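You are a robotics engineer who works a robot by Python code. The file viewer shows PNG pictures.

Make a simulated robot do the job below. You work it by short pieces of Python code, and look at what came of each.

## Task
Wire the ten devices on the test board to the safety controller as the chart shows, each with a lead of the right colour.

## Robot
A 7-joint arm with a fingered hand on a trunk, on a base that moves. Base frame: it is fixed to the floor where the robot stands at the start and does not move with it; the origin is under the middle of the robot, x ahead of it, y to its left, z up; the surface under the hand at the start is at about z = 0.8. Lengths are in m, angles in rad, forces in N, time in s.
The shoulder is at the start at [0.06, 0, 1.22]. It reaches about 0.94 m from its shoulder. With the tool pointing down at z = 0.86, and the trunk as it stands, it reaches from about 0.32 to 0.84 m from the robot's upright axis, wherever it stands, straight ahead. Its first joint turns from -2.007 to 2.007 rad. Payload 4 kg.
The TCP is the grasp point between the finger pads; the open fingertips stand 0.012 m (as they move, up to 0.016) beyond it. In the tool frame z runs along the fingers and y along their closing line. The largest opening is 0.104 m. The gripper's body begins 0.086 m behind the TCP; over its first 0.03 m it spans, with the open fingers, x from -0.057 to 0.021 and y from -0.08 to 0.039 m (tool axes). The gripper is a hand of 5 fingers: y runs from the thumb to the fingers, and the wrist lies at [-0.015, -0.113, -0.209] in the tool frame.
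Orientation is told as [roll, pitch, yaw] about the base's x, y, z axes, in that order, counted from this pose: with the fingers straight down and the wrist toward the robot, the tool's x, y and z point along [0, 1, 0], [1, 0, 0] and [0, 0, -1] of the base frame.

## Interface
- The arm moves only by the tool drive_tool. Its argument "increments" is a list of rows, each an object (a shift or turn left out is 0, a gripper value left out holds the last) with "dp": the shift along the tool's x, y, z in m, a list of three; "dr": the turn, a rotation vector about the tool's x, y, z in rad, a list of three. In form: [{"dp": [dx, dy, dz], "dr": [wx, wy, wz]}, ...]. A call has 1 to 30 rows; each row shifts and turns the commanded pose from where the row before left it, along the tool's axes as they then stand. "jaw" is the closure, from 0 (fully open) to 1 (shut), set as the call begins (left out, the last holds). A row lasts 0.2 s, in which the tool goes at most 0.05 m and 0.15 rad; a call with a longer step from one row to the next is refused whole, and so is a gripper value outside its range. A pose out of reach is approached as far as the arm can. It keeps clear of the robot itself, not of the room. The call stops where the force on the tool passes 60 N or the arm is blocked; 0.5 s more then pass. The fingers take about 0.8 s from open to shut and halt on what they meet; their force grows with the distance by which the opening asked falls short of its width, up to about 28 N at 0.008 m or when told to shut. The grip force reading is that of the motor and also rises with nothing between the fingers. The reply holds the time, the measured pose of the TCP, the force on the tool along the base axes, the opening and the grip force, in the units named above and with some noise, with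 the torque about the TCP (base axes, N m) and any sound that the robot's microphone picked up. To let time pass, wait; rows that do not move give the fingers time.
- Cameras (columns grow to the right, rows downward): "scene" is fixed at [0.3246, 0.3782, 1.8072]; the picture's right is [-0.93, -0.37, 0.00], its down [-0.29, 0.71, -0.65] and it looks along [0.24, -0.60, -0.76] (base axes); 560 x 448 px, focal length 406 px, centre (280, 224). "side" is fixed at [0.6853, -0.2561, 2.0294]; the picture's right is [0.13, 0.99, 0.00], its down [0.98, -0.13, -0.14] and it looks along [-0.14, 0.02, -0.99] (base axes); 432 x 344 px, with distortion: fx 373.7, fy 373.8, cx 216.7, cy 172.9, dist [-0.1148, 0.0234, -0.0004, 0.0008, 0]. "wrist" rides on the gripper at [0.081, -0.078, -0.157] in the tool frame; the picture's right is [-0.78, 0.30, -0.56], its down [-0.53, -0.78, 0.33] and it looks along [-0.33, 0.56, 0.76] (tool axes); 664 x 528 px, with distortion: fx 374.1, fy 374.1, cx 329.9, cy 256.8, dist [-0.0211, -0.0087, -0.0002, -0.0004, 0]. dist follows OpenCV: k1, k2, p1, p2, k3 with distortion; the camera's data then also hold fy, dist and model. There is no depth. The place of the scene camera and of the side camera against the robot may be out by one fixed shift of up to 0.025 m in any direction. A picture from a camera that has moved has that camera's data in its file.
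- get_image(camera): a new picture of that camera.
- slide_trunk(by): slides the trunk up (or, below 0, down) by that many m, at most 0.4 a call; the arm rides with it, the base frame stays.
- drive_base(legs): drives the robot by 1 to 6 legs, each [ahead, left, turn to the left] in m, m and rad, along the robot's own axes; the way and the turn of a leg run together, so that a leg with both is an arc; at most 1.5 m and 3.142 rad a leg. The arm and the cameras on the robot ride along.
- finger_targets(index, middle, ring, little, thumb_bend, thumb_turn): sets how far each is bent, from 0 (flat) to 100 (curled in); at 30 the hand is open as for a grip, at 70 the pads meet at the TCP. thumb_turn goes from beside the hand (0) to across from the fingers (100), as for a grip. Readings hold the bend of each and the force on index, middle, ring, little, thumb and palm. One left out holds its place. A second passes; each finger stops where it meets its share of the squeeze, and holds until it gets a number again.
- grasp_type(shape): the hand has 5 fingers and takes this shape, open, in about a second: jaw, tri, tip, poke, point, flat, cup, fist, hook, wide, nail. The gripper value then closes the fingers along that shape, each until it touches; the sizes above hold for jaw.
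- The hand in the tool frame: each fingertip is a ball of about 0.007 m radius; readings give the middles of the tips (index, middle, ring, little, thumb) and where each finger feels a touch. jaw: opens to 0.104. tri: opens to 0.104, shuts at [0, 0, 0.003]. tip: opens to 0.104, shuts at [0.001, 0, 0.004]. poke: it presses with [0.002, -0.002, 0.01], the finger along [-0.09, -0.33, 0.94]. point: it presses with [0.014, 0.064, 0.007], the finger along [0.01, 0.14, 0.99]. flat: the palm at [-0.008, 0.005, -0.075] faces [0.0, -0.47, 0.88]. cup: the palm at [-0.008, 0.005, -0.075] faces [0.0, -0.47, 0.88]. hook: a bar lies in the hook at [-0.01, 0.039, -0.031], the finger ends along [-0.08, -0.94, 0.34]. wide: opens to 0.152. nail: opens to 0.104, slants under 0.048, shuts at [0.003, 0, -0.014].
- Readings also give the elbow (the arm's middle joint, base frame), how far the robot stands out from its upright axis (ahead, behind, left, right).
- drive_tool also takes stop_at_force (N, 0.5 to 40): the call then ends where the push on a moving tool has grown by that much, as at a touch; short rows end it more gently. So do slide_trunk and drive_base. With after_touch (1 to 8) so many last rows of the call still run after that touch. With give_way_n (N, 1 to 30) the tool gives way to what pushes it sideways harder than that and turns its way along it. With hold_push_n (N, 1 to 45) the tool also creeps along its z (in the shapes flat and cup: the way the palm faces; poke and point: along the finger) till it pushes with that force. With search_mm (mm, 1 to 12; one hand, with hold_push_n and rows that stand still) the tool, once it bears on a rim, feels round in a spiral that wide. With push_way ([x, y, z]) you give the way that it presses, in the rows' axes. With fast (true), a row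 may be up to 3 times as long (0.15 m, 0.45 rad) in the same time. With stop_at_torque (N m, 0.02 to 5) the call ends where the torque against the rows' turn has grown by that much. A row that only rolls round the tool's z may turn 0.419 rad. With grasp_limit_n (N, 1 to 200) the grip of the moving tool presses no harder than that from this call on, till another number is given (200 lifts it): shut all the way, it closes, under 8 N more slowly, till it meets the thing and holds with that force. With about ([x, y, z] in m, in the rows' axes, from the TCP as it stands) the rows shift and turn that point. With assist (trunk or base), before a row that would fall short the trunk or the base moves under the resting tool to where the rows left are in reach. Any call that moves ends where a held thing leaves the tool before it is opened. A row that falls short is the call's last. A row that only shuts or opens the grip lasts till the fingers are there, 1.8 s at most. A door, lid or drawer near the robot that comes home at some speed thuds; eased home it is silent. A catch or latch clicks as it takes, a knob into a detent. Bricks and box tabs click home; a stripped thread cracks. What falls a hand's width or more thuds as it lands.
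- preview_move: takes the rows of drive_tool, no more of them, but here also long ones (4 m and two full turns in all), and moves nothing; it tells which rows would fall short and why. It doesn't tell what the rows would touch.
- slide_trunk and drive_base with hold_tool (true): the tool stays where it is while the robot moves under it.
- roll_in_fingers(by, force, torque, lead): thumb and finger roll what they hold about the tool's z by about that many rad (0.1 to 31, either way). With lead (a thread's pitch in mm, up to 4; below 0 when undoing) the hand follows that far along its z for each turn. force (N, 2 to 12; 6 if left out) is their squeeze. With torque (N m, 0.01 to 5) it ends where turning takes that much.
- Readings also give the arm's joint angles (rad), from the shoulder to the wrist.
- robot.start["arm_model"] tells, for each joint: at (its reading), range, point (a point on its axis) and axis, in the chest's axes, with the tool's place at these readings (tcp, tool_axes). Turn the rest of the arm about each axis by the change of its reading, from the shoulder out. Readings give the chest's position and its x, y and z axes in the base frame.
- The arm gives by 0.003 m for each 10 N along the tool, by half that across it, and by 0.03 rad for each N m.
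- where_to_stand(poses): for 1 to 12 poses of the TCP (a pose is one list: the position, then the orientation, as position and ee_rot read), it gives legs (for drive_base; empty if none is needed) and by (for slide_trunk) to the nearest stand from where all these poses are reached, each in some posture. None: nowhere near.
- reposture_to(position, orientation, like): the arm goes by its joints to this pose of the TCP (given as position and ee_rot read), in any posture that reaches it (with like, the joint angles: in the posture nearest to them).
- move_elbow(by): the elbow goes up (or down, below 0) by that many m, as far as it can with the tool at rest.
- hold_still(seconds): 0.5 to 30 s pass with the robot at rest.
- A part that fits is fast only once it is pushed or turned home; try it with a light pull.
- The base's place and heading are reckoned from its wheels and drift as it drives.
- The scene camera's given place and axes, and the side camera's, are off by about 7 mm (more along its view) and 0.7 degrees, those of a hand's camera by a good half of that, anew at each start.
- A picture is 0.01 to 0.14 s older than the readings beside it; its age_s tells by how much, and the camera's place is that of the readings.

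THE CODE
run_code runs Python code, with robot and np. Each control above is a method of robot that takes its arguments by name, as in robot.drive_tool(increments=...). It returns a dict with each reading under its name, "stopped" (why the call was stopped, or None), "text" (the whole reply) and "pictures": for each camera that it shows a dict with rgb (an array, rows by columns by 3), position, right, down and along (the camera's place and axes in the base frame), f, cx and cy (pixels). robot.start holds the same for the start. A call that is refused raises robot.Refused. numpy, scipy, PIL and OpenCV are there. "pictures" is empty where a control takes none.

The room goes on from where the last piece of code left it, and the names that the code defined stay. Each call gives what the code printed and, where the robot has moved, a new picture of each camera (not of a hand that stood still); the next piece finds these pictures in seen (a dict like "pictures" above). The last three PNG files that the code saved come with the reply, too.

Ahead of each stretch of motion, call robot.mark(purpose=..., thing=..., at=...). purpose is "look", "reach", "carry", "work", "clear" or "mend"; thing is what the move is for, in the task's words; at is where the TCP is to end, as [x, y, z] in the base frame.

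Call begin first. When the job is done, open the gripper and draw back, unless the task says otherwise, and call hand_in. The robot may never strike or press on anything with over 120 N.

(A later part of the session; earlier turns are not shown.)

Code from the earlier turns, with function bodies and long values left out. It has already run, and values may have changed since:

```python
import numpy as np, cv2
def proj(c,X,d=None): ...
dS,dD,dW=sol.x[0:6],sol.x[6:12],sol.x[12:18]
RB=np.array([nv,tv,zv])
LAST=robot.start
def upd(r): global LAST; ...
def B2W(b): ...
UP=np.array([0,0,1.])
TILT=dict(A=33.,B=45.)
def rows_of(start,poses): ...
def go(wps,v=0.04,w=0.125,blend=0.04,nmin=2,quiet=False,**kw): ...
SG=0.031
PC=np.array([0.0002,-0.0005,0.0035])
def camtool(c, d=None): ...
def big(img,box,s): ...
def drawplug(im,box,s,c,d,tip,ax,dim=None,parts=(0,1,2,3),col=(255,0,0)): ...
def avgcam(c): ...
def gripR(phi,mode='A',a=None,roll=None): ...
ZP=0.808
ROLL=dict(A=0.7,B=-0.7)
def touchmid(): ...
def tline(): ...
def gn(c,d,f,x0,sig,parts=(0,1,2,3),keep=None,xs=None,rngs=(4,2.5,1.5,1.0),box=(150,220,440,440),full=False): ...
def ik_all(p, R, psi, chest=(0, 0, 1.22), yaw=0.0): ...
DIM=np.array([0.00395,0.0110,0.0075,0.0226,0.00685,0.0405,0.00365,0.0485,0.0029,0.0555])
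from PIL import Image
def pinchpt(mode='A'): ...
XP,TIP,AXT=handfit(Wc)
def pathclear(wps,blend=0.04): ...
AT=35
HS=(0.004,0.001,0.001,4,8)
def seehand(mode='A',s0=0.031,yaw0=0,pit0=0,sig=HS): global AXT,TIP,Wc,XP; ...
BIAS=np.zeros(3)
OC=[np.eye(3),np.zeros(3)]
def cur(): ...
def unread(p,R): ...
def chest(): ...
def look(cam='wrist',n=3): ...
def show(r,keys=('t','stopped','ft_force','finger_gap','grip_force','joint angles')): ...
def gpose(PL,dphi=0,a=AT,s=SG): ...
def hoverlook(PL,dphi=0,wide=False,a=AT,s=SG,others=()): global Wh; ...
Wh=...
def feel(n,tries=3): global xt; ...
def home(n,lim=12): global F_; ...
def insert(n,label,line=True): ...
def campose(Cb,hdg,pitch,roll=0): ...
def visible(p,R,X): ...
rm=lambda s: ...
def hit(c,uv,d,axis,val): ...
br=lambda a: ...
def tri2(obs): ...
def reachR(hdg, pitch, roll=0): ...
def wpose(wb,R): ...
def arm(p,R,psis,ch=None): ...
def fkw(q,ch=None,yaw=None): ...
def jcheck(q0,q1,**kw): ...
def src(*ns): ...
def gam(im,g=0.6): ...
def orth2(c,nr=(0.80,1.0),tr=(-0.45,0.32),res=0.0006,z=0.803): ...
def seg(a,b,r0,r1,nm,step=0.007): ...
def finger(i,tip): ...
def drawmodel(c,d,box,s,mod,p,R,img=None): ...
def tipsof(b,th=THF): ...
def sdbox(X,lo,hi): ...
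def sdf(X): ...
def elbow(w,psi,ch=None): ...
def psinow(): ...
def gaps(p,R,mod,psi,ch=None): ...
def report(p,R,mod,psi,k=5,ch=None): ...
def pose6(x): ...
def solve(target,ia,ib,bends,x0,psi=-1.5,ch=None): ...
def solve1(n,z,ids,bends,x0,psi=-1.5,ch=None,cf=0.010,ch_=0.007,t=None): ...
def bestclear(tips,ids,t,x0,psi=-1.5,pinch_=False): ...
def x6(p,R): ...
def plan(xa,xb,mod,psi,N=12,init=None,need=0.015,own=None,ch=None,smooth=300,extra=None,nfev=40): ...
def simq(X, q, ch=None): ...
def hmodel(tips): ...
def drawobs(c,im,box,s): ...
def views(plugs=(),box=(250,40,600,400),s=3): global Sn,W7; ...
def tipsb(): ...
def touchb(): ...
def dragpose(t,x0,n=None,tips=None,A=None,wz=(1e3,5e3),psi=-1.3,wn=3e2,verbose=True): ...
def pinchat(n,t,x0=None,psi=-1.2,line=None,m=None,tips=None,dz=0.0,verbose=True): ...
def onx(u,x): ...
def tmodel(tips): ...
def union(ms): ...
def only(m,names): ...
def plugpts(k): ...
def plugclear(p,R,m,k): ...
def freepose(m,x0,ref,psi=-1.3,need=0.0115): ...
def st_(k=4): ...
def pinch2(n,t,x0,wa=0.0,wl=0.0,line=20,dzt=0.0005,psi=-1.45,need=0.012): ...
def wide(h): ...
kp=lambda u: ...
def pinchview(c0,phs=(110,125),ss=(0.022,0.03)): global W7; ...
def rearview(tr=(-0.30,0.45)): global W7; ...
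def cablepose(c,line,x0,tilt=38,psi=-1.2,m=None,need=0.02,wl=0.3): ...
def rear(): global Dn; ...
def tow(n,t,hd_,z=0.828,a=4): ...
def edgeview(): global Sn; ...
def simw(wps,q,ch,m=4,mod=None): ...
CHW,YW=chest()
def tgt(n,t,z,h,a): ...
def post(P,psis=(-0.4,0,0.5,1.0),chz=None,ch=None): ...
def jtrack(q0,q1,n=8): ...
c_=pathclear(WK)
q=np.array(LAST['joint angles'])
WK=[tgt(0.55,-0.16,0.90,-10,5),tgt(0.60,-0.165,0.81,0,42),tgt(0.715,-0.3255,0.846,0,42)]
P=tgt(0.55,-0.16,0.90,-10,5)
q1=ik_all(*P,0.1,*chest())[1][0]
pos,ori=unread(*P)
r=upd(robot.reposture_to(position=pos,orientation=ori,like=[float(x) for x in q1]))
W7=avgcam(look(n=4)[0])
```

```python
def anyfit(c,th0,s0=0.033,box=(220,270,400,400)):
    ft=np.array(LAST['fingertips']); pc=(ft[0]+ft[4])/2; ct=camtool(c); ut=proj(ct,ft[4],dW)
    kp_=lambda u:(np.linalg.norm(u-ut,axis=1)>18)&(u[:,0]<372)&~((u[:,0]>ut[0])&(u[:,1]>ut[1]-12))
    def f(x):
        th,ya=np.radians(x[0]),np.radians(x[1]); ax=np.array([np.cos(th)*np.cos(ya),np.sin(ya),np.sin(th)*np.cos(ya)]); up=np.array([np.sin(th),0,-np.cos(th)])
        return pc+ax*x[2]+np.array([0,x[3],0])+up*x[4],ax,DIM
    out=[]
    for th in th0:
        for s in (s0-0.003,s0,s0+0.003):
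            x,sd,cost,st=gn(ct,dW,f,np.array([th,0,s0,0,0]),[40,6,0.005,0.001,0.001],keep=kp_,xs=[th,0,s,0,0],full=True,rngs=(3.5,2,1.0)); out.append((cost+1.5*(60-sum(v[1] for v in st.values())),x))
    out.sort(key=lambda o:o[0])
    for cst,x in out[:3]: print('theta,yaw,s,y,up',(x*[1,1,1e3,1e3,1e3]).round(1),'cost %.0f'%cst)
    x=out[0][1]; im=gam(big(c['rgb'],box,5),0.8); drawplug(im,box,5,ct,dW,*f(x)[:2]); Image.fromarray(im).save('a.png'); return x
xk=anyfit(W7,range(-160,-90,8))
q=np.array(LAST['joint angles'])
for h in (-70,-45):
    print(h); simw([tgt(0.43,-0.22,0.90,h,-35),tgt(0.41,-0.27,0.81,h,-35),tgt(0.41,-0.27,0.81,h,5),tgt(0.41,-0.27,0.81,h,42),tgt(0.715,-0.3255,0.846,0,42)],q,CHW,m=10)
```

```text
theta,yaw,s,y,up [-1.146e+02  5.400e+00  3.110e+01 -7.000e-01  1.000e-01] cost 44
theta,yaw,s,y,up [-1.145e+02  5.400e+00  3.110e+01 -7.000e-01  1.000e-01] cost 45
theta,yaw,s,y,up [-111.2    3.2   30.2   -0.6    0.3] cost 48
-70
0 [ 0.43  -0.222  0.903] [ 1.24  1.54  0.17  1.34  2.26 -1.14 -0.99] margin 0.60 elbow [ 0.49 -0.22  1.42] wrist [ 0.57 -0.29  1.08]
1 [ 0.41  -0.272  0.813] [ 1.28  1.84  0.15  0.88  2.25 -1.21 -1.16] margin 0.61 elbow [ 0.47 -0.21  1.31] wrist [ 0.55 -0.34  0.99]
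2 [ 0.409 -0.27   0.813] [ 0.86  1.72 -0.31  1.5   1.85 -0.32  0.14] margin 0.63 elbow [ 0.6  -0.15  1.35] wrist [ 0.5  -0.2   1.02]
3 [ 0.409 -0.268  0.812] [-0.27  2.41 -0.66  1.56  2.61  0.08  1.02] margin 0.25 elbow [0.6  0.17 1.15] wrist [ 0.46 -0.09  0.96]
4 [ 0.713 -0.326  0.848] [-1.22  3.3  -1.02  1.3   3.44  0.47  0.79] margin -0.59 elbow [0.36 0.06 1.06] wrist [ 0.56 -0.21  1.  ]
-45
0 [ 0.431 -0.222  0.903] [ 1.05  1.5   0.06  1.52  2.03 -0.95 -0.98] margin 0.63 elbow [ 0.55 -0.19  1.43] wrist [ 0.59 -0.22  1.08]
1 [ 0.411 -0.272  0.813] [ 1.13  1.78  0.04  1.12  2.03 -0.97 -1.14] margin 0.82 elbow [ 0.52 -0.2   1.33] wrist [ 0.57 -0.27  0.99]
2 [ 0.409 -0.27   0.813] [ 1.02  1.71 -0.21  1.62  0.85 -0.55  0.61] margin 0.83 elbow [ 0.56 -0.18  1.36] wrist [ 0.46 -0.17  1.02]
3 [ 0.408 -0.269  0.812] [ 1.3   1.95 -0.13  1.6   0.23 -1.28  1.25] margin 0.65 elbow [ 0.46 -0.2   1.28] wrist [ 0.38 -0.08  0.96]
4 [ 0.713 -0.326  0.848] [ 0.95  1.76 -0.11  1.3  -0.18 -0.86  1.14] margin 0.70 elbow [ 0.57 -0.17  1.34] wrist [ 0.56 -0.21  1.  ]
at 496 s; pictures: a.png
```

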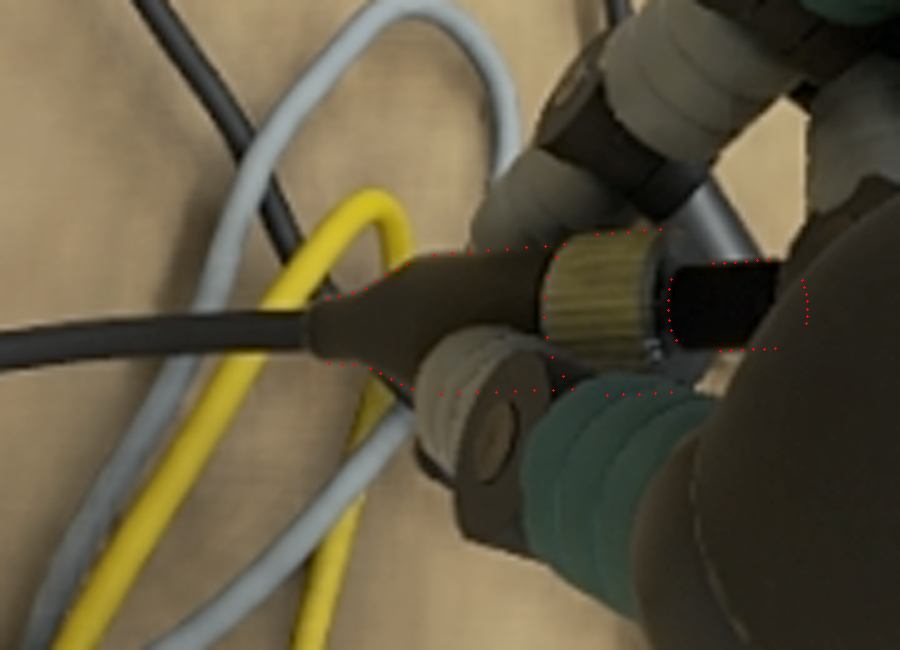

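```python
q=np.array(LAST['joint angles'])
WK=[tgt(0.45,-0.21,0.895,-38,-25),tgt(0.40,-0.25,0.865,-45,-42),tgt(0.413,-0.266,0.836,-45,-42)]
simw(WK,q,CHW,m=6); c_=pathclear(WK)
robot.mark(purpose='carry',thing='black lead for the HORN',at=[float(x) for x in tgt(0.425,-0.28,0.808,-45,-42)[0]])
r=go(WK,v=0.02,w=0.11,blend=0.02); tline()
W7=avgcam(look(n=4)[0]); xk=anyfit(W7,range(-130,-50,10))
```

```text
0 [ 0.451 -0.211  0.898] [ 0.94  1.46 -0.    1.68  1.81 -0.75 -0.67] margin 0.64 elbow [ 0.58 -0.17  1.45] wrist [ 0.58 -0.17  1.1 ]
1 [ 0.401 -0.252  0.868] [ 1.14  1.66  0.06  1.27  2.06 -1.07 -1.2 ] margin 0.81 elbow [ 0.52 -0.2   1.38] wrist [ 0.57 -0.26  1.03]
2 [ 0.414 -0.268  0.839] [ 1.13  1.76  0.07  1.09  2.07 -1.12 -1.26] margin 0.79 elbow [ 0.52 -0.2   1.34] wrist [ 0.58 -0.28  1.01]
clearance [(('index', 'table'), 54), (('thumb', 'table'), 62), (('knuckle', 'table'), 80)]
rows 14 err mm [-0.4  1.2 -1. ] deg 0.37
TCP(board) [ 0.4138 -0.2667  0.8377] {'t': 498.7, 'stopped': None, 'ft_force': [0.7, -0.5, 0.1], 'finger_gap': 0.0061, 'grip_force': 7.6, 'joint angles': [1.133, 1.751, 0.073, 1.112, 2.079, -1.11, -1.257]}
   idx [ 4.  -9.4 -2.3] thb [ 2.4 10.6 -2.7] touch [ 2.7 -5.2 -2.1] [ 2.6  7.8 -1.9]
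theta,yaw,s,y,up [-104.1    8.6   31.2   -0.8    0.6] cost 31
theta,yaw,s,y,up [-103.9    8.3   31.1   -0.6    0.7] cost 35
theta,yaw,s,y,up [-101.6    6.7   29.    -0.     1.6] cost 39
at 499 s; pictures: scene, wrist, side, a.png
```

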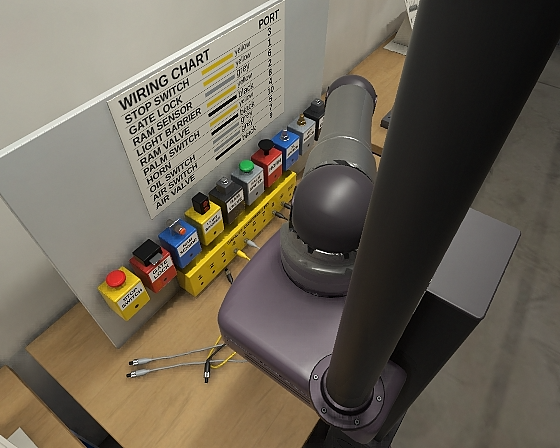

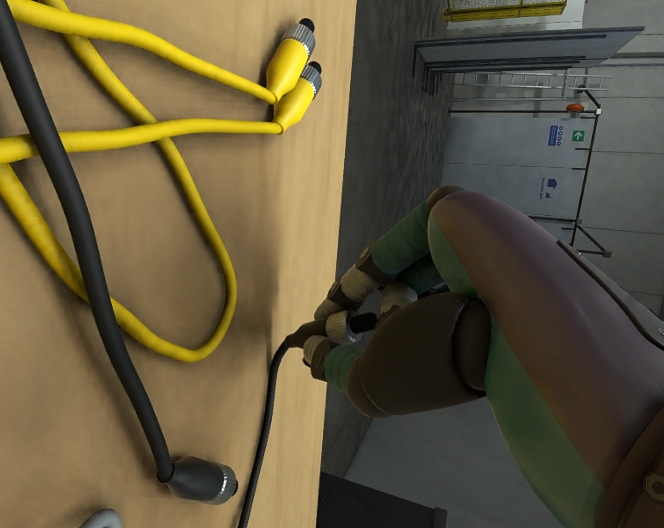

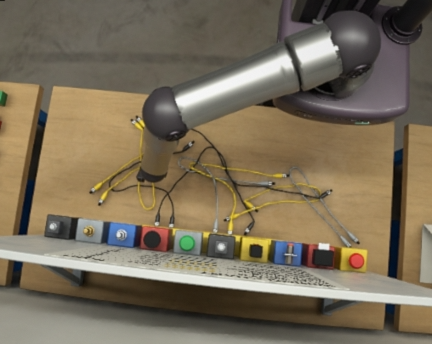

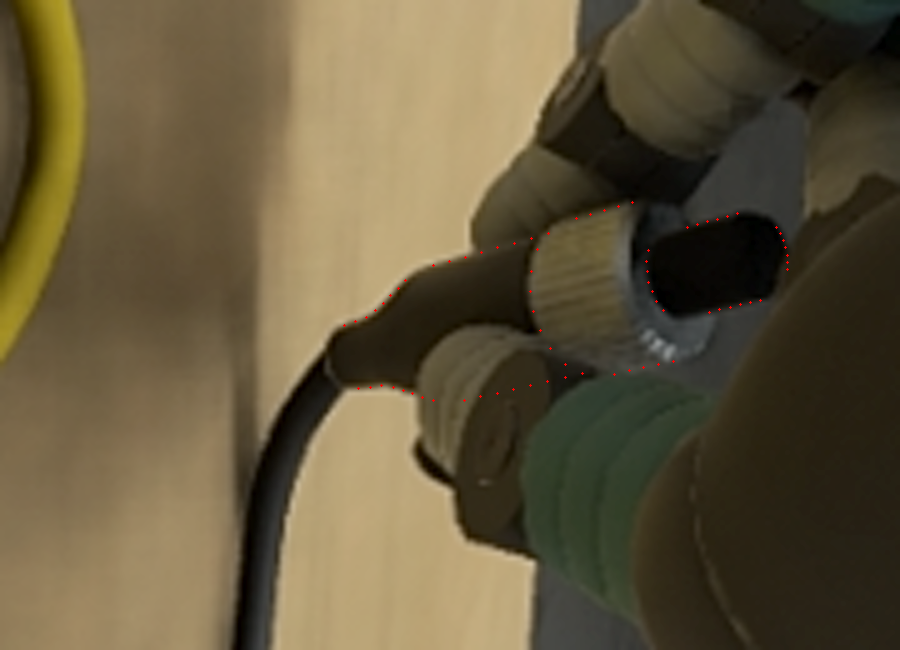

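```python
r=go([tgt(0.411,-0.272,0.822,-45,-40),tgt(0.410,-0.275,0.8105,-45,-34)],v=0.005,w=0.05,blend=0.004,stop_at_force=5); tline()
W7=avgcam(look(n=4)[0]); xk=anyfit(W7,range(-90,-20,10),s0=0.031); p,R=cur(); print(RB@(p+R@PC))
```

```text
rows 8 err mm [ 2.7 -0.4  0.3] deg 0.29
TCP(board) [ 0.4136 -0.2771  0.8138] {'t': 500.9, 'stopped': None, 'ft_force': [1.8, 0.4, 2.5], 'finger_gap': 0.006, 'grip_force': 7.4, 'joint angles': [1.141, 1.759, 0.04, 1.15, 2.016, -0.953, -1.112]}
   idx [ 2.6 -9.6 -2.2] thb [ 3.1 10.5 -0.7] touch [ 4.4 -6.9 -2.5] [ 3.   8.  -1.9]
theta,yaw,s,y,up [-52.9   7.4  25.7   3.7   0.7] cost 43
theta,yaw,s,y,up [-56.3 -16.   33.    7.1  -2. ] cost 47
theta,yaw,s,y,up [-50.   19.9  23.8   0.    1.4] cost 56
[ 0.41274799 -0.27544018  0.8107913 ]
at 501 s; pictures: scene, wrist, side, a.png
```

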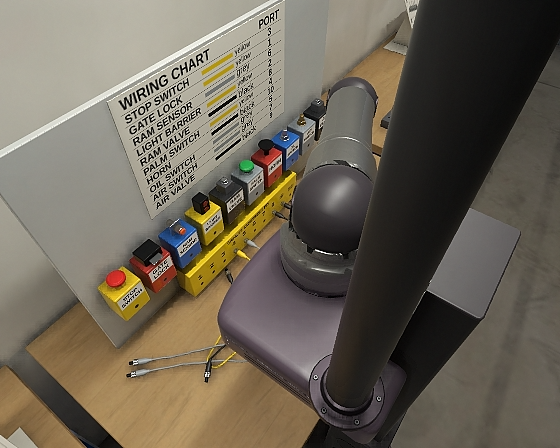

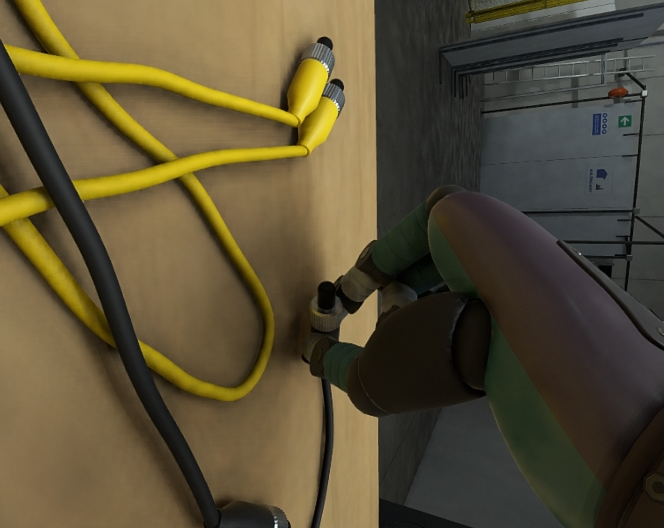

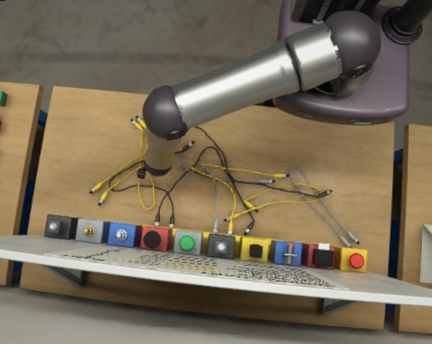

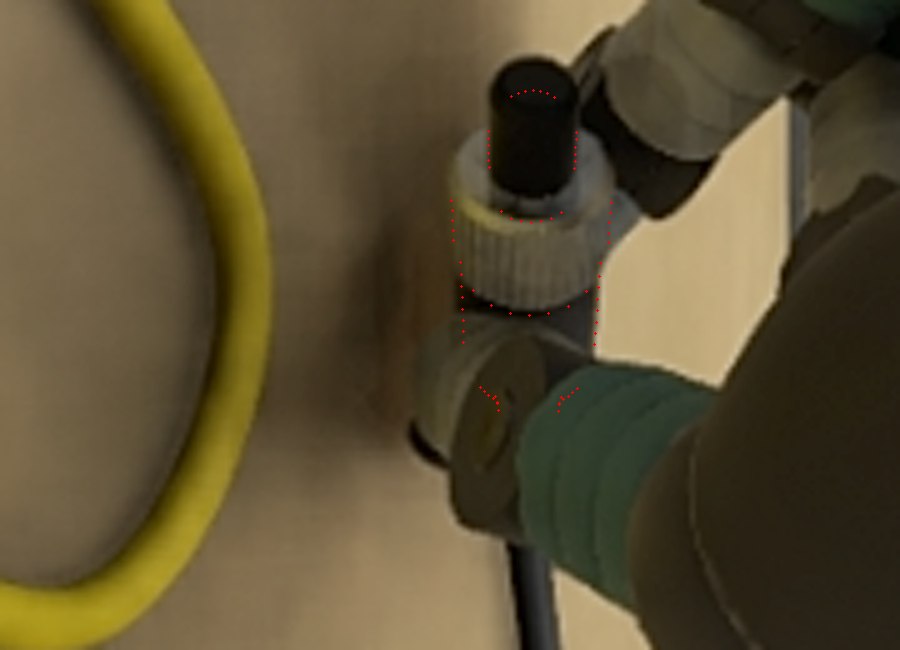

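```python
p,R=cur(); P0=RB@(p+R@PC); ps=[]
As=[-30,-23,-15.5,-8,-0.5,7,14.5,22,29.5,36,41,44]
for i,a in enumerate(As): ps.append(tgt(P0[0],P0[1],0.8103-0.0018*min(1,i/6),-45+10*(i+1)/len(As),a))
simw(ps[3::4],np.array(LAST['joint angles']),CHW,m=6)
r=upd(robot.drive_tool(increments=rows_of((p,R),ps),stop_at_force=7)); show(r); tline(); print(pinchpt())
seehand(); p,R=cur(); print(RB@(p+R@PC),np.degrees(RB@R@AXT))
```

```text
0 [ 0.413 -0.276  0.813] [ 0.92  1.7  -0.27  1.51  1.44 -0.38 -0.05] margin 0.83 elbow [ 0.59 -0.16  1.36] wrist [ 0.5  -0.2   1.02]
1 [ 0.411 -0.275  0.812] [ 1.27  1.78 -0.12  1.66  0.31 -0.95  0.9 ] margin 0.68 elbow [ 0.48 -0.22  1.33] wrist [ 0.41 -0.13  1.  ]
2 [ 0.41  -0.274  0.811] [ 1.43  1.96 -0.16  1.56 -0.04 -1.32  1.19] margin 0.52 elbow [ 0.42 -0.21  1.27] wrist [ 0.35 -0.09  0.95]
TCP(board) [ 0.4085 -0.2746  0.8128] {'t': 503.5, 'stopped': "stopped in row 10: the force on the tool changed by as much as was asked; the commanded pose now lies on the row's line, as far along as the tool got", 'ft_force': [0.2, -0.6, 3.0], 'finger_gap': 0.0061, 'grip_force': 8.3, 'joint angles': [1.258, 1.791, -0.134, 1.669, 0.293, -0.979, 0.937]}
   idx [ 3.4 -7.8 -2.3] thb [ 3.3 10.2 -2.4] touch [ 3.6 -6.7 -3.6] [ 2.2  8.6 -3. ]
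(array([ 0.00336957,  0.00095   , -0.00430011]), np.float64(-0.0025445573286490726))
hand: s,L,U,yaw,pitch [30.3  0.2 -1.6 -8.  26.3] spread [0. 0. 0. 0. 0.] 1 prior LU [ 0.9 -4.3] yaw -0.8 delta -2.5 cost 31
[ 0.40997647 -0.27509838  0.80964699] [ 38.78811249 -39.24070432  15.44201424]
at 504 s; pictures: scene, wrist, side, a.png
```

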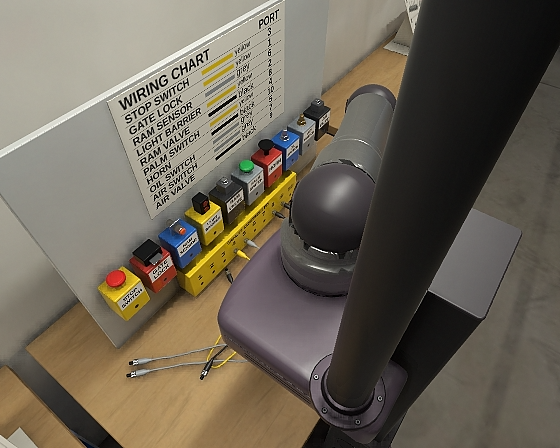

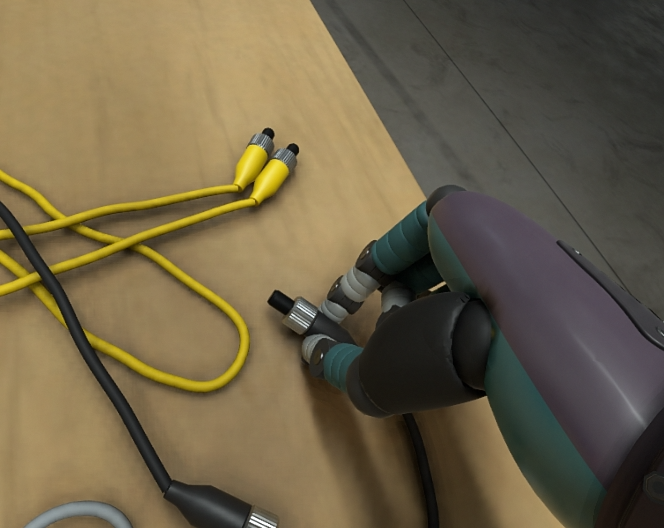

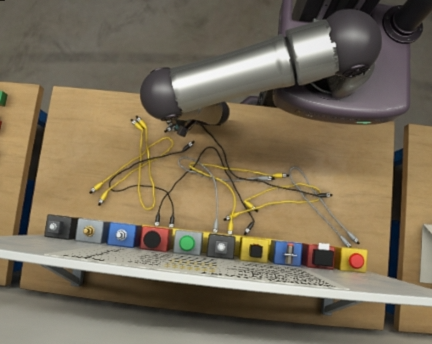

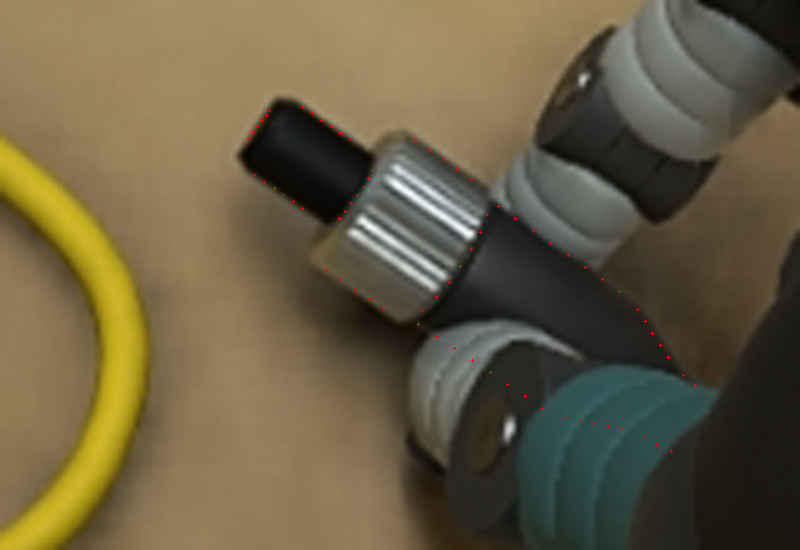

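```python
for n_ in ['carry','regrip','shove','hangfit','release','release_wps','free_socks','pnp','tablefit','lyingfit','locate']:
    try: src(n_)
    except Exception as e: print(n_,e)
print(ROLL,TILT,BIAS); p,R=cur(); print(np.degrees(np.arcsin(R[2,0])),np.degrees(np.arcsin(R[2,1])))
```

```text
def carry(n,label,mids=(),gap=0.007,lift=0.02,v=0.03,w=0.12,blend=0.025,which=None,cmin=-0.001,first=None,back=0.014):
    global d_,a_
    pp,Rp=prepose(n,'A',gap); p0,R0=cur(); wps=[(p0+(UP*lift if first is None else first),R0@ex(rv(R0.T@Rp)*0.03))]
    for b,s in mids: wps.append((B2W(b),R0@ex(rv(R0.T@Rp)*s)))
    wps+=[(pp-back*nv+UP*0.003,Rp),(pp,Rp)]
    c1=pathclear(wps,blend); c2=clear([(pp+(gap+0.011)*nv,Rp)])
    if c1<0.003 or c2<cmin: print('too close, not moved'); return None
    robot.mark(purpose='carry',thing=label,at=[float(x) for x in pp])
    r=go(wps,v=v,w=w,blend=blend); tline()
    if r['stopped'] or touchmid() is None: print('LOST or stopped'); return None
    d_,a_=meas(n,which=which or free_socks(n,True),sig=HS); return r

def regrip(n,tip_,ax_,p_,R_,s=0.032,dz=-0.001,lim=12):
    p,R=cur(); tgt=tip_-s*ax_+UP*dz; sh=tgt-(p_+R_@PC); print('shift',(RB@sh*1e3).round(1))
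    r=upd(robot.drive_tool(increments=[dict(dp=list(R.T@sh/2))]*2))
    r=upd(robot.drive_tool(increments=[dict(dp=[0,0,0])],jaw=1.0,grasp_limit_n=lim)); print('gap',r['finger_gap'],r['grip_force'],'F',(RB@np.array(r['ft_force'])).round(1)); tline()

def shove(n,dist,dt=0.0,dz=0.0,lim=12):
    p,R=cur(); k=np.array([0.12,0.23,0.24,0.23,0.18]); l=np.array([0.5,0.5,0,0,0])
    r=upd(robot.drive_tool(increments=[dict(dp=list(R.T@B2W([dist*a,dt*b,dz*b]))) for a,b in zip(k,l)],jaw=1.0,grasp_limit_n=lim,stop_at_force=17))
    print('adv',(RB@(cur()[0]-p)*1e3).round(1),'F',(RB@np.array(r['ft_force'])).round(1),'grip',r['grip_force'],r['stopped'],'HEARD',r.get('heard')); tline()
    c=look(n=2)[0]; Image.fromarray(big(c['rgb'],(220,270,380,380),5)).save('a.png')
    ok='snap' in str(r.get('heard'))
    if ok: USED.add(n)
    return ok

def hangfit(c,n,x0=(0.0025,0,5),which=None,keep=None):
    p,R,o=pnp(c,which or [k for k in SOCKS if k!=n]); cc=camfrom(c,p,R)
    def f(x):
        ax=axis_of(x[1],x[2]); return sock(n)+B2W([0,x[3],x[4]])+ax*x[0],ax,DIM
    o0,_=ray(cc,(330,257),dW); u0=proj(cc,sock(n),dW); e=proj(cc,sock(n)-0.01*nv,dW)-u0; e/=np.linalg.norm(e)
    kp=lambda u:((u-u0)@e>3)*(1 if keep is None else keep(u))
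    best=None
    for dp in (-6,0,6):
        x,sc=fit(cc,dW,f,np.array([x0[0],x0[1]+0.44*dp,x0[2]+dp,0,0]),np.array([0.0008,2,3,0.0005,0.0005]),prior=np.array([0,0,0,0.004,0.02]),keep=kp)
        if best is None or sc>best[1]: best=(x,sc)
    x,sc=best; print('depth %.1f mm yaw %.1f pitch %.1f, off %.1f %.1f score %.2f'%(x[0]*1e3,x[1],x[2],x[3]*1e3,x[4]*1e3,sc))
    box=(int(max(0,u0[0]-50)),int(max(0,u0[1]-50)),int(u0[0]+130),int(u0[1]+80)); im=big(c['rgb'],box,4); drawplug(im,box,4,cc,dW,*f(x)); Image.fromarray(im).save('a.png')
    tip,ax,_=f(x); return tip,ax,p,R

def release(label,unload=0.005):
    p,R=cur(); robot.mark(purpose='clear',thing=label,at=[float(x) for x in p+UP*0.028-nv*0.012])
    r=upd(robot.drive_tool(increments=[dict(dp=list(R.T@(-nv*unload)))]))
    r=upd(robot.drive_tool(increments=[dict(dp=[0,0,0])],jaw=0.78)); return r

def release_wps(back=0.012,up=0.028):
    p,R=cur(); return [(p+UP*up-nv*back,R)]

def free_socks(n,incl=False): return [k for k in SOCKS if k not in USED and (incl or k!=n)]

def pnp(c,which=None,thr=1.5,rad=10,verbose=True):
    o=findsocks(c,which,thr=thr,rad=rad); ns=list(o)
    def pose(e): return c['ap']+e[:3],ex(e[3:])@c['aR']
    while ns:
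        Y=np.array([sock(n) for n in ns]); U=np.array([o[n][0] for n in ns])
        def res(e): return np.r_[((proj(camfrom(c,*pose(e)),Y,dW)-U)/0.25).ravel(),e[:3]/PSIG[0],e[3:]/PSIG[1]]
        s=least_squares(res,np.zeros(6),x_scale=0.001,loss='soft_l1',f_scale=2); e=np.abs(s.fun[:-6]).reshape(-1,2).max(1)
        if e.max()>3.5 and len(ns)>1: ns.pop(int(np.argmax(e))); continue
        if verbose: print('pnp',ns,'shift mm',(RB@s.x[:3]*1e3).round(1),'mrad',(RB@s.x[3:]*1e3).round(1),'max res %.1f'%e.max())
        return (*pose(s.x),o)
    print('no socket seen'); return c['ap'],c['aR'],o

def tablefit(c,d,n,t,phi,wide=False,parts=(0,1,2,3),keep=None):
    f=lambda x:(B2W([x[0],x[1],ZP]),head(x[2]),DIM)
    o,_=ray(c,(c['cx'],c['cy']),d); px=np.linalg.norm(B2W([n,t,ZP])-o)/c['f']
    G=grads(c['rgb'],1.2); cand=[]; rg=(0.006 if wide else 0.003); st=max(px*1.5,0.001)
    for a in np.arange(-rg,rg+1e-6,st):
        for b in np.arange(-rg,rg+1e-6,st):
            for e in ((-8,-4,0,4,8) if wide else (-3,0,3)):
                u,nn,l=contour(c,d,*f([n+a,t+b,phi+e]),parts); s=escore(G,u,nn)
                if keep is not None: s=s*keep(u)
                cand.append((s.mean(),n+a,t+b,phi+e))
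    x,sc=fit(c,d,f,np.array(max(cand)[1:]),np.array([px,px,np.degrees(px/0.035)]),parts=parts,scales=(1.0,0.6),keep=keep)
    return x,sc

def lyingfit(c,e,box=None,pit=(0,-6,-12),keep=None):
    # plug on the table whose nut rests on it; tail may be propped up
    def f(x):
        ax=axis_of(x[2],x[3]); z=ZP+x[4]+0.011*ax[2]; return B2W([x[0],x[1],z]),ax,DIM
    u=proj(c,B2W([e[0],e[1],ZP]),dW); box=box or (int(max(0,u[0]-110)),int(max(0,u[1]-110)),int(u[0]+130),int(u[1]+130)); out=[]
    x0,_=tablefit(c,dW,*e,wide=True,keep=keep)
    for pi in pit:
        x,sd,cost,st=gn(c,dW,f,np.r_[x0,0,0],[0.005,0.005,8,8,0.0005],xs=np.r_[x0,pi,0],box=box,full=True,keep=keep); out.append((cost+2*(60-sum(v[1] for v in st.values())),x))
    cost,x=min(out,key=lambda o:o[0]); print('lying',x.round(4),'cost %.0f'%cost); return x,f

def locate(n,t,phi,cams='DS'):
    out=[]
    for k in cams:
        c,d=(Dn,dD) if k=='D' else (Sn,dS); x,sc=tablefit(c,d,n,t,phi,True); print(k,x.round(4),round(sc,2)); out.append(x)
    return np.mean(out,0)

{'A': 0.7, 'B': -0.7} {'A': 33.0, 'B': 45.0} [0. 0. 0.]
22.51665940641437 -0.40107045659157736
at 504 s; pictures: none, as the robot has not moved
```

```python
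robot.mark(purpose='reach',thing='black lead for the HORN',at=[float(x) for x in tgt(0.41,-0.275,0.808,-43,42)[0]])
p,R=cur()
ps=[(p,R),(p,R),tgt(0.410,-0.275,0.811,-40,28),tgt(0.410,-0.275,0.8115,-42,35),tgt(0.410,-0.275,0.8115,-43,42)]
r=upd(robot.drive_tool(increments=rows_of((p,R),ps),jaw=0.76)); show(r)
PL=hoverlook(np.array([0.4315,-0.2965,-45.]),0,wide=True,a=42)
print(tipsb())
```

```text
TCP(board) [ 0.408  -0.2724  0.8134] {'t': 507.1, 'stopped': None, 'ft_force': [0.5, 0.1, -0.2], 'finger_gap': 0.0257, 'grip_force': 0.0, 'joint angles': [1.386, 1.936, -0.106, 1.602, 0.141, -1.297, 1.183]}
plug [  0.4233  -0.3028 -56.98  ] score 0.37 shift [ -8.2  -6.3 -12. ]
[[ 0.3963 -0.2876  0.81  ]
 [ 0.3815 -0.243   0.8442]
 [ 0.3713 -0.2291  0.8398]
 [ 0.3631 -0.2193  0.8368]
 [ 0.4223 -0.26    0.8118]]
at 507 s; pictures: scene, wrist, side, a.png
```

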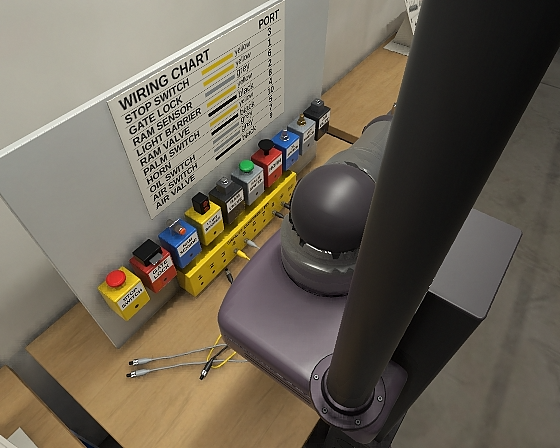

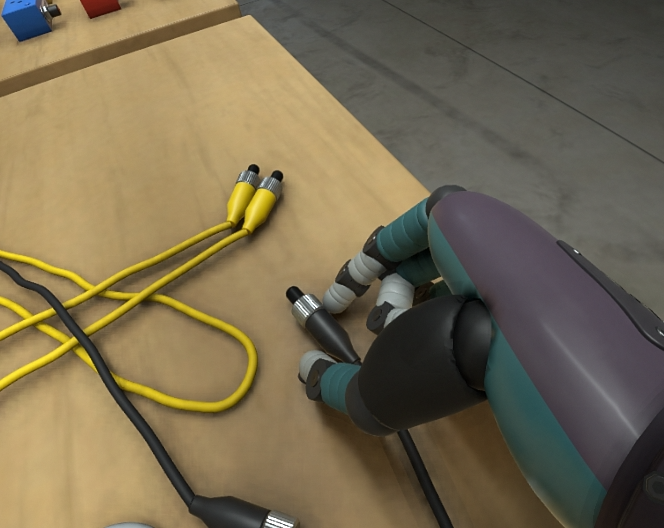

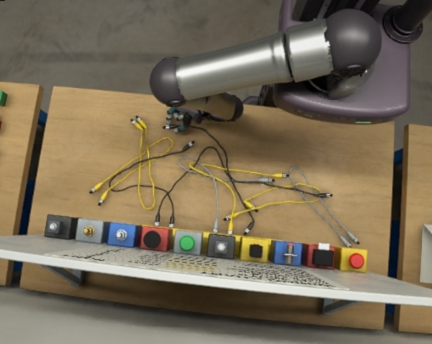

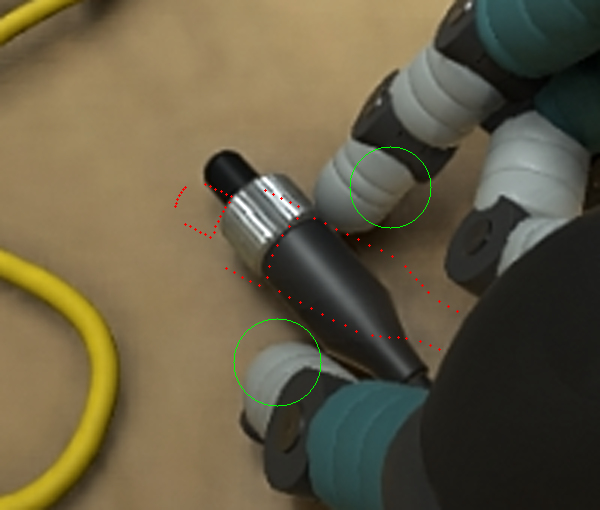

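```python
b=hit(Wh,(290,287),dW,2,ZP); e=hit(Wh,(356,360),dW,2,ZP); print(b,e,np.degrees(np.arctan2(*(b-e)[[1,0]])))
PL=hoverlook(np.array([b[0],b[1],np.degrees(np.arctan2(*(b-e)[[1,0]]))]),0,wide=True,a=42)
simw([gpose(PL,4,42),tgt(0.55,-0.30,0.88,-30,42),tgt(0.715,-0.3255,0.846,0,42)],np.array(LAST['joint angles']),CHW,m=8)
```

```text
[ 0.415 -0.309  0.808] [ 0.402 -0.254  0.808] -76.70142966950576
plug [  0.415   -0.3067 -77.772 ] score 0.87 shift [ 0.   2.3 -1.1]
0 [ 0.407 -0.274  0.81 ] [ 1.43  1.93  0.19  1.53  0.64 -1.29  1.05] margin 0.53 elbow [ 0.42 -0.21  1.28] wrist [ 0.47 -0.1   0.96]
1 [ 0.548 -0.299  0.882] [ 1.23  1.68  0.03  1.72  0.14 -1.19  0.99] margin 0.56 elbow [ 0.49 -0.22  1.37] wrist [ 0.47 -0.13  1.03]
2 [ 0.713 -0.326  0.848] [ 1.07  1.75  0.02  1.3  -0.24 -0.83  0.99] margin 0.75 elbow [ 0.54 -0.19  1.34] wrist [ 0.56 -0.21  1.  ]
at 507 s; pictures: a.png
```

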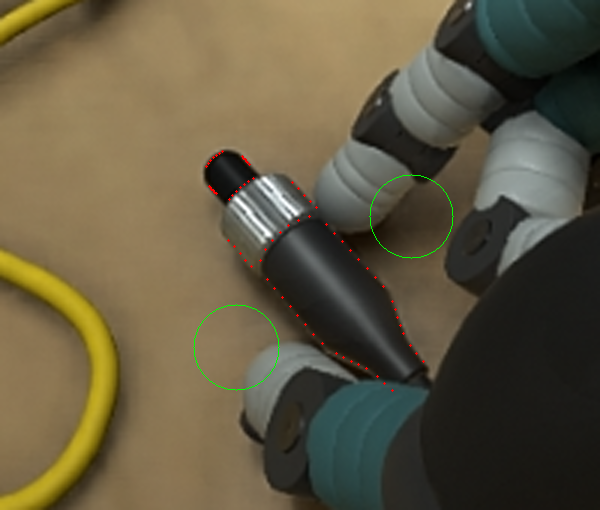

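```python
def pinch4(limit=8,rows=4):
    r=upd(robot.drive_tool(increments=[dict(dp=[0,0,0])]*rows,jaw=1.0,grasp_limit_n=limit)); print('gap',r['finger_gap'],'grip',r['grip_force'],r['finger forces'],'Fz',r['ft_force'][2]); tline()
    if touchmid() is None or r['finger_gap']<0.003: print('no plug between the tips'); return False
    seehand(pit0=-7); return r['grip_force']>0.8*limit
g,R=gpose(PL,2,42,0.031); off=cur()[0]-Wh['ap']; print(off)
r=go([(g+off+UP*0.004,R)],v=0.01,w=0.12,quiet=True)
r=go([(g+off-UP*0.005,R)],v=0.004,stop_at_force=4.5,quiet=True); print(r['stopped'],r['ft_force'],r['touch']); print(tipsb()[[0,4]])
if r['stopped']: ok=pinch4()
```

```text
[0.00026507 0.00019631 0.00040485]
stopped in row 4: the force on the tool changed by as much as was asked; the commanded pose now lies on the row's line, as far along as the tool got [-0.2, 0.5, 1.8] [[-0.0051, 0.0213, 0.0116], None, None, None, None]
[[ 0.3894 -0.2793  0.8081]
 [ 0.4279 -0.2693  0.8102]]
gap 0.0105 grip 3.5 [3.7, 0.1, 0.0, 0.0, 4.6, 0.0] Fz 0.2
   idx [  2.2 -11.   -2.3] thb [ 1.4 14.6 -2.3] touch [ 4.5 -5.6 -4. ] [ 1.3 10.9 -5.1]
hand: s,L,U,yaw,pitch [31.6  1.  -6.7 -4.6 -5.7] spread [0. 0. 0. 0. 0.] 3 prior LU [ 2.6 -6.8] yaw 1.3 delta -5.9 cost 20
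at 512 s; pictures: scene, wrist, side, a.png
```

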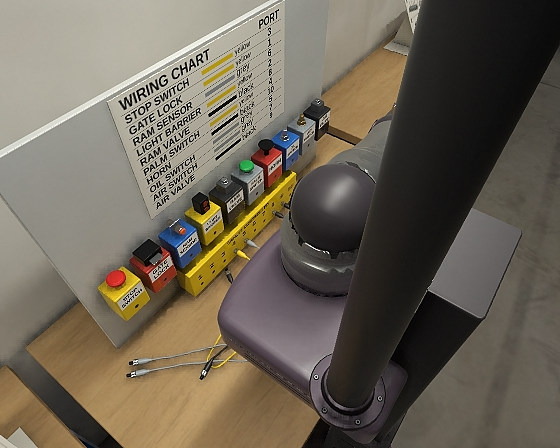

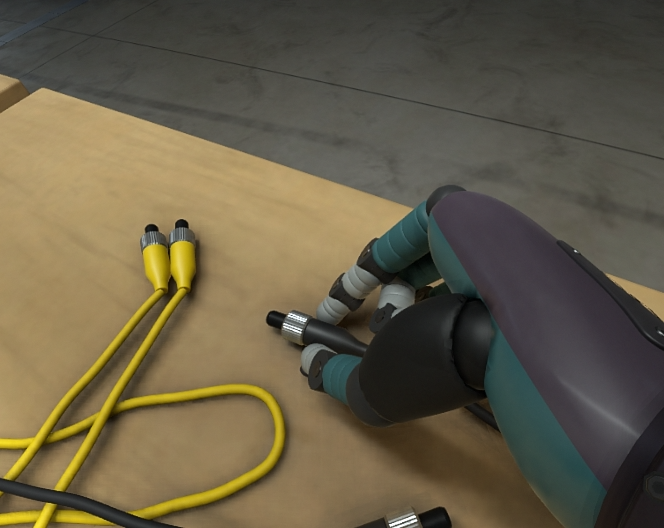

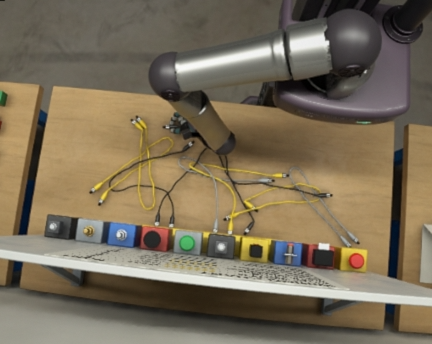

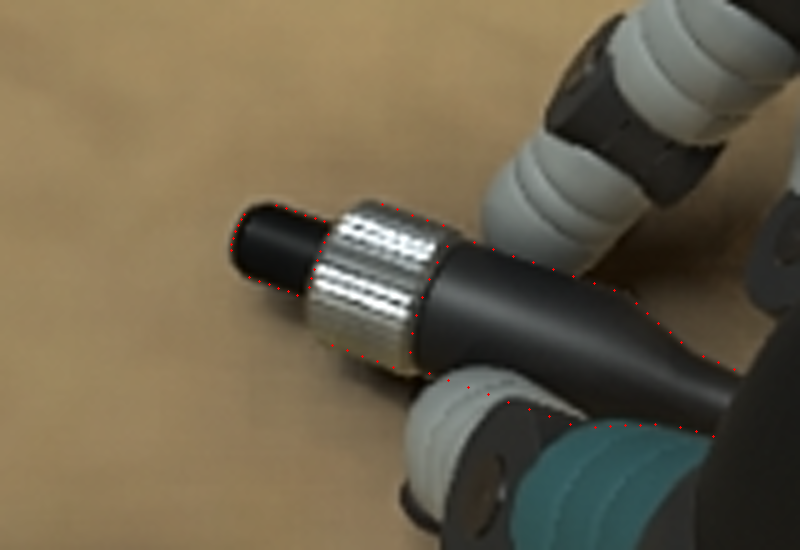

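```python
print(tipsb()[[0,4]]); p,R=cur(); print(RB@(p+R@TIP),RB@R@AXT,RB@(p+R@PC)); print(LAST['bend'],LAST['ft_force'])
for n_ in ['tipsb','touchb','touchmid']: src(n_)
```

```text
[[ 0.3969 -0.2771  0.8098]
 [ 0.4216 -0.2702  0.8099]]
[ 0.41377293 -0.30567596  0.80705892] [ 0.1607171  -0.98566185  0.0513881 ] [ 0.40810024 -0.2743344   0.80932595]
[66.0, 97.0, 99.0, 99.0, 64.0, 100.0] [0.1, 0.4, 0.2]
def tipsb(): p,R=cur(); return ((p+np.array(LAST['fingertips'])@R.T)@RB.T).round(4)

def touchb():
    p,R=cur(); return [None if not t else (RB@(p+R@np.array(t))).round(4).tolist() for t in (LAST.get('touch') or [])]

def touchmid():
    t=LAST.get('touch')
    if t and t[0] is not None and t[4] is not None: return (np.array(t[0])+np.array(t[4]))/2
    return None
at 512 s; pictures: none, as the robot has not moved
```

```python
R=cur()[1]
r=upd(robot.drive_tool(increments=[dict(dp=[0,0,0])],jaw=0.82))
r=upd(robot.drive_tool(increments=[dict(dp=list(R.T@(-UP*0.0017)))]*2)); print(r['ft_force'],touchb(),tipsb()[[0,4]])
if r['ft_force'][2]<3: r=upd(robot.drive_tool(increments=[dict(dp=list(R.T@(-UP*0.001)))])); print(r['ft_force'],touchb(),tipsb()[[0,4]])
ok=pinch4()
```

```text
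[-0.7, -0.4, 7.7] [[0.3941, -0.2823, 0.7985], None, None, None, [0.4283, -0.2725, 0.799]] [[ 0.3952 -0.2798  0.8079]
 [ 0.4268 -0.2719  0.8086]]
gap 0.0103 grip 7.8 [12.8, 0.0, 0.0, 0.1, 9.9, 0.1] Fz 7.6
   idx [ 3.1 -9.8 -2.6] thb [ 2.  14.9 -2. ] touch [ 4.  -8.2 -7.1] [ 1.3 11.3 -4.5]
hand: s,L,U,yaw,pitch [31.9  0.7 -8.  -5.2 -5.5] spread [0.  0.  0.1 0.  0.1] 3 prior LU [ 1.5 -9.4] yaw 2.2 delta -9.2 cost 23
at 515 s; pictures: scene, wrist, side, a.png
```

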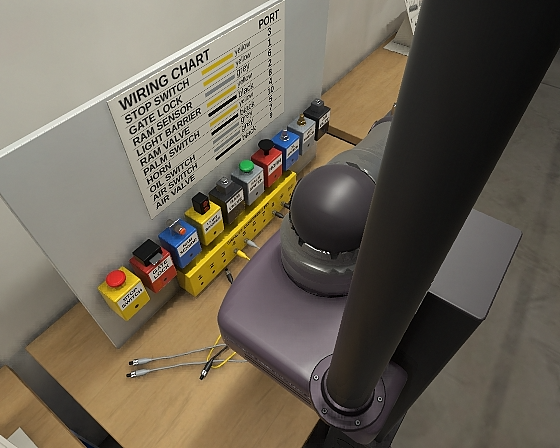

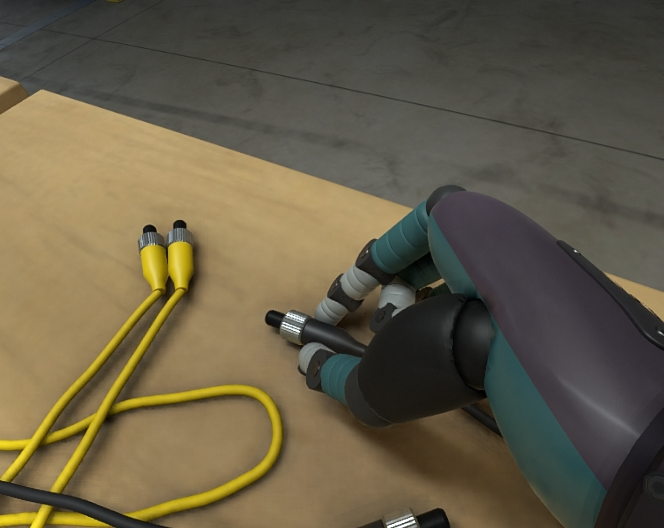

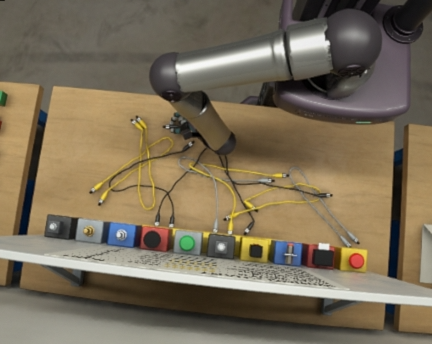

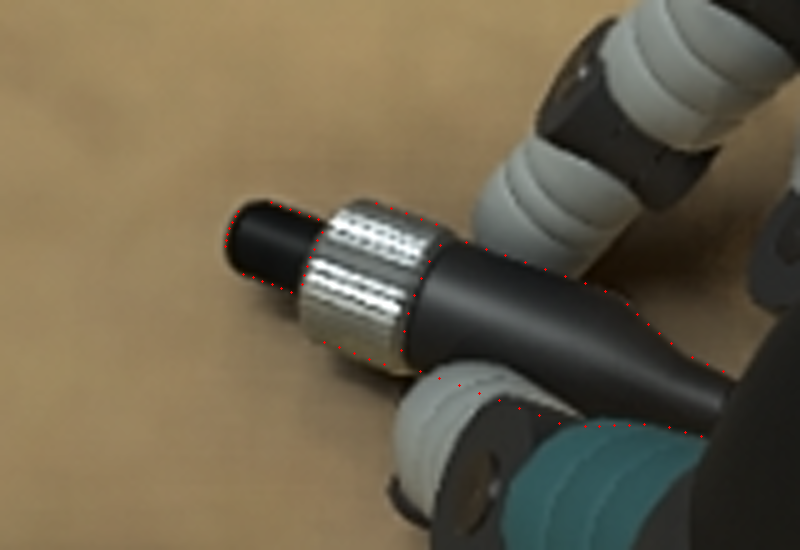

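```python
R=cur()[1]
robot.mark(purpose='carry',thing='black lead to port 10',at=[float(x) for x in tgt(0.70,-0.3255,0.846,0,42)[0]])
r=upd(robot.drive_tool(increments=[dict(dp=list(R.T@(UP*0.003)))]*2)); show(r); tline(); print(r['finger forces'])
if touchmid() is not None: seehand(pit0=-7)
```

```text
TCP(board) [ 0.4083 -0.2726  0.8128] {'t': 516.2, 'stopped': None, 'ft_force': [0.0, -0.5, -0.4], 'finger_gap': 0.01, 'grip_force': 3.6, 'joint angles': [1.421, 1.92, 0.204, 1.539, 0.681, -1.297, 1.049]}
   idx [ 2.8 -9.5 -2.7] thb [ 1.4 15.3 -2.5] touch [ 3.2 -5.3 -4.1] [ 1.1 10.6 -3.1]
[3.4, 0.0, 0.0, 0.1, 3.6, 0.0]
hand: s,L,U,yaw,pitch [30.9  1.9 -5.9 -5.4 -5.9] spread [0.  0.1 0.1 0.  0.1] 7 prior LU [ 2.6 -4.6] yaw 3.1 delta -2.6 cost 21
at 516 s; pictures: scene, wrist, side, a.png
```

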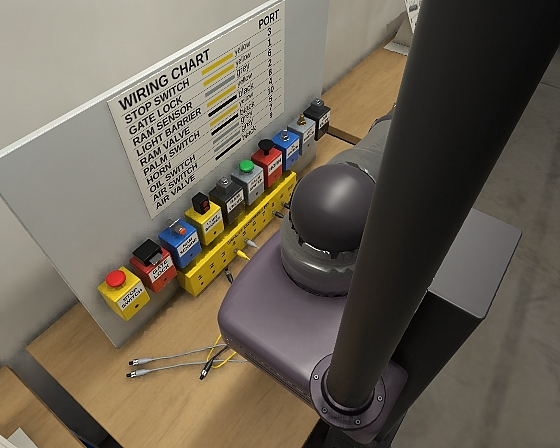

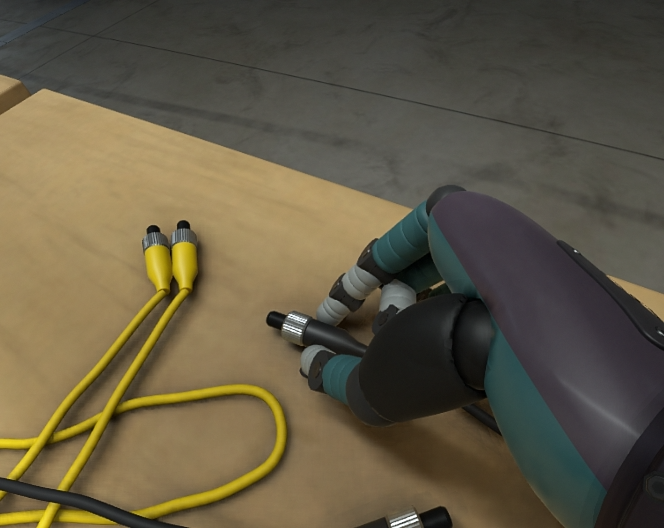

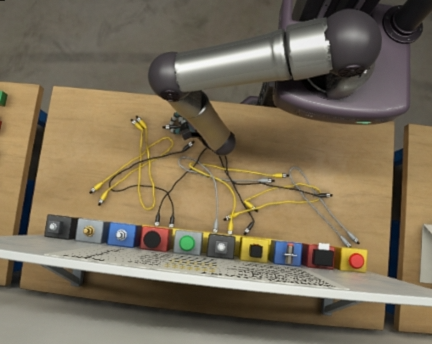

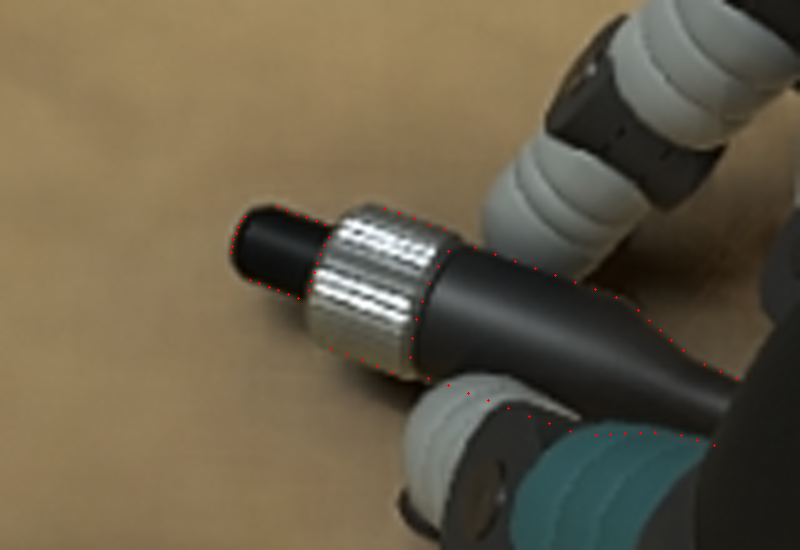

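```python
r=upd(robot.drive_tool(increments=[dict(dp=[0,0,0])]*3,jaw=1.0,grasp_limit_n=10)); show(r); tline(); print(r['finger forces'],r['text'][:400])
if touchmid() is not None: seehand(pit0=-7)
```

```text
TCP(board) [ 0.4082 -0.2727  0.8128] {'t': 516.9, 'stopped': None, 'ft_force': [0.4, 0.1, -0.5], 'finger_gap': 0.0107, 'grip_force': 5.2, 'joint angles': [1.421, 1.92, 0.204, 1.539, 0.681, -1.297, 1.051]}
   idx [ 2.8 -9.5 -2.7] thb [ 1.5 15.3 -2.6] touch [ 4.1 -5.8 -3.7] [ 0.4  9.4 -3.1]
[4.2, 0.0, 0.0, 0.0, 4.3, 0.0] t: 516.9
position: [0.3299, -0.3659, 0.8128]
ee_rot: [0.728, 0.011, 3.14]
ft_force: [0.4, 0.1, -0.5]
mean force: [0.07, -0.04, -0.24]
moment: [-0.02, 0.02, -0.02]
finger_gap: 0.0107
grip_force: 5.2
shape: tip
bend: [66.0, 99.0, 100.0, 100.0, 64.0, 100.0]
finger forces: [4.2, 0.0, 0.0, 0.0, 4.3, 0.0]
fingertips: [[0.0009, 0.0095, 0.0038], [-0.0076, -0.0031, -0.0562], [-0.0254, -0.0051, -0.0632], [-
hand: s,L,U,yaw,pitch [30.7  1.8 -5.5 -4.3 -5.7] spread [0.  0.  0.1 0.1 0.1] 5 prior LU [ 1.8 -4.1] yaw 2.9 delta -1.8 cost 25
at 517 s; pictures: scene, wrist, side, a.png
```

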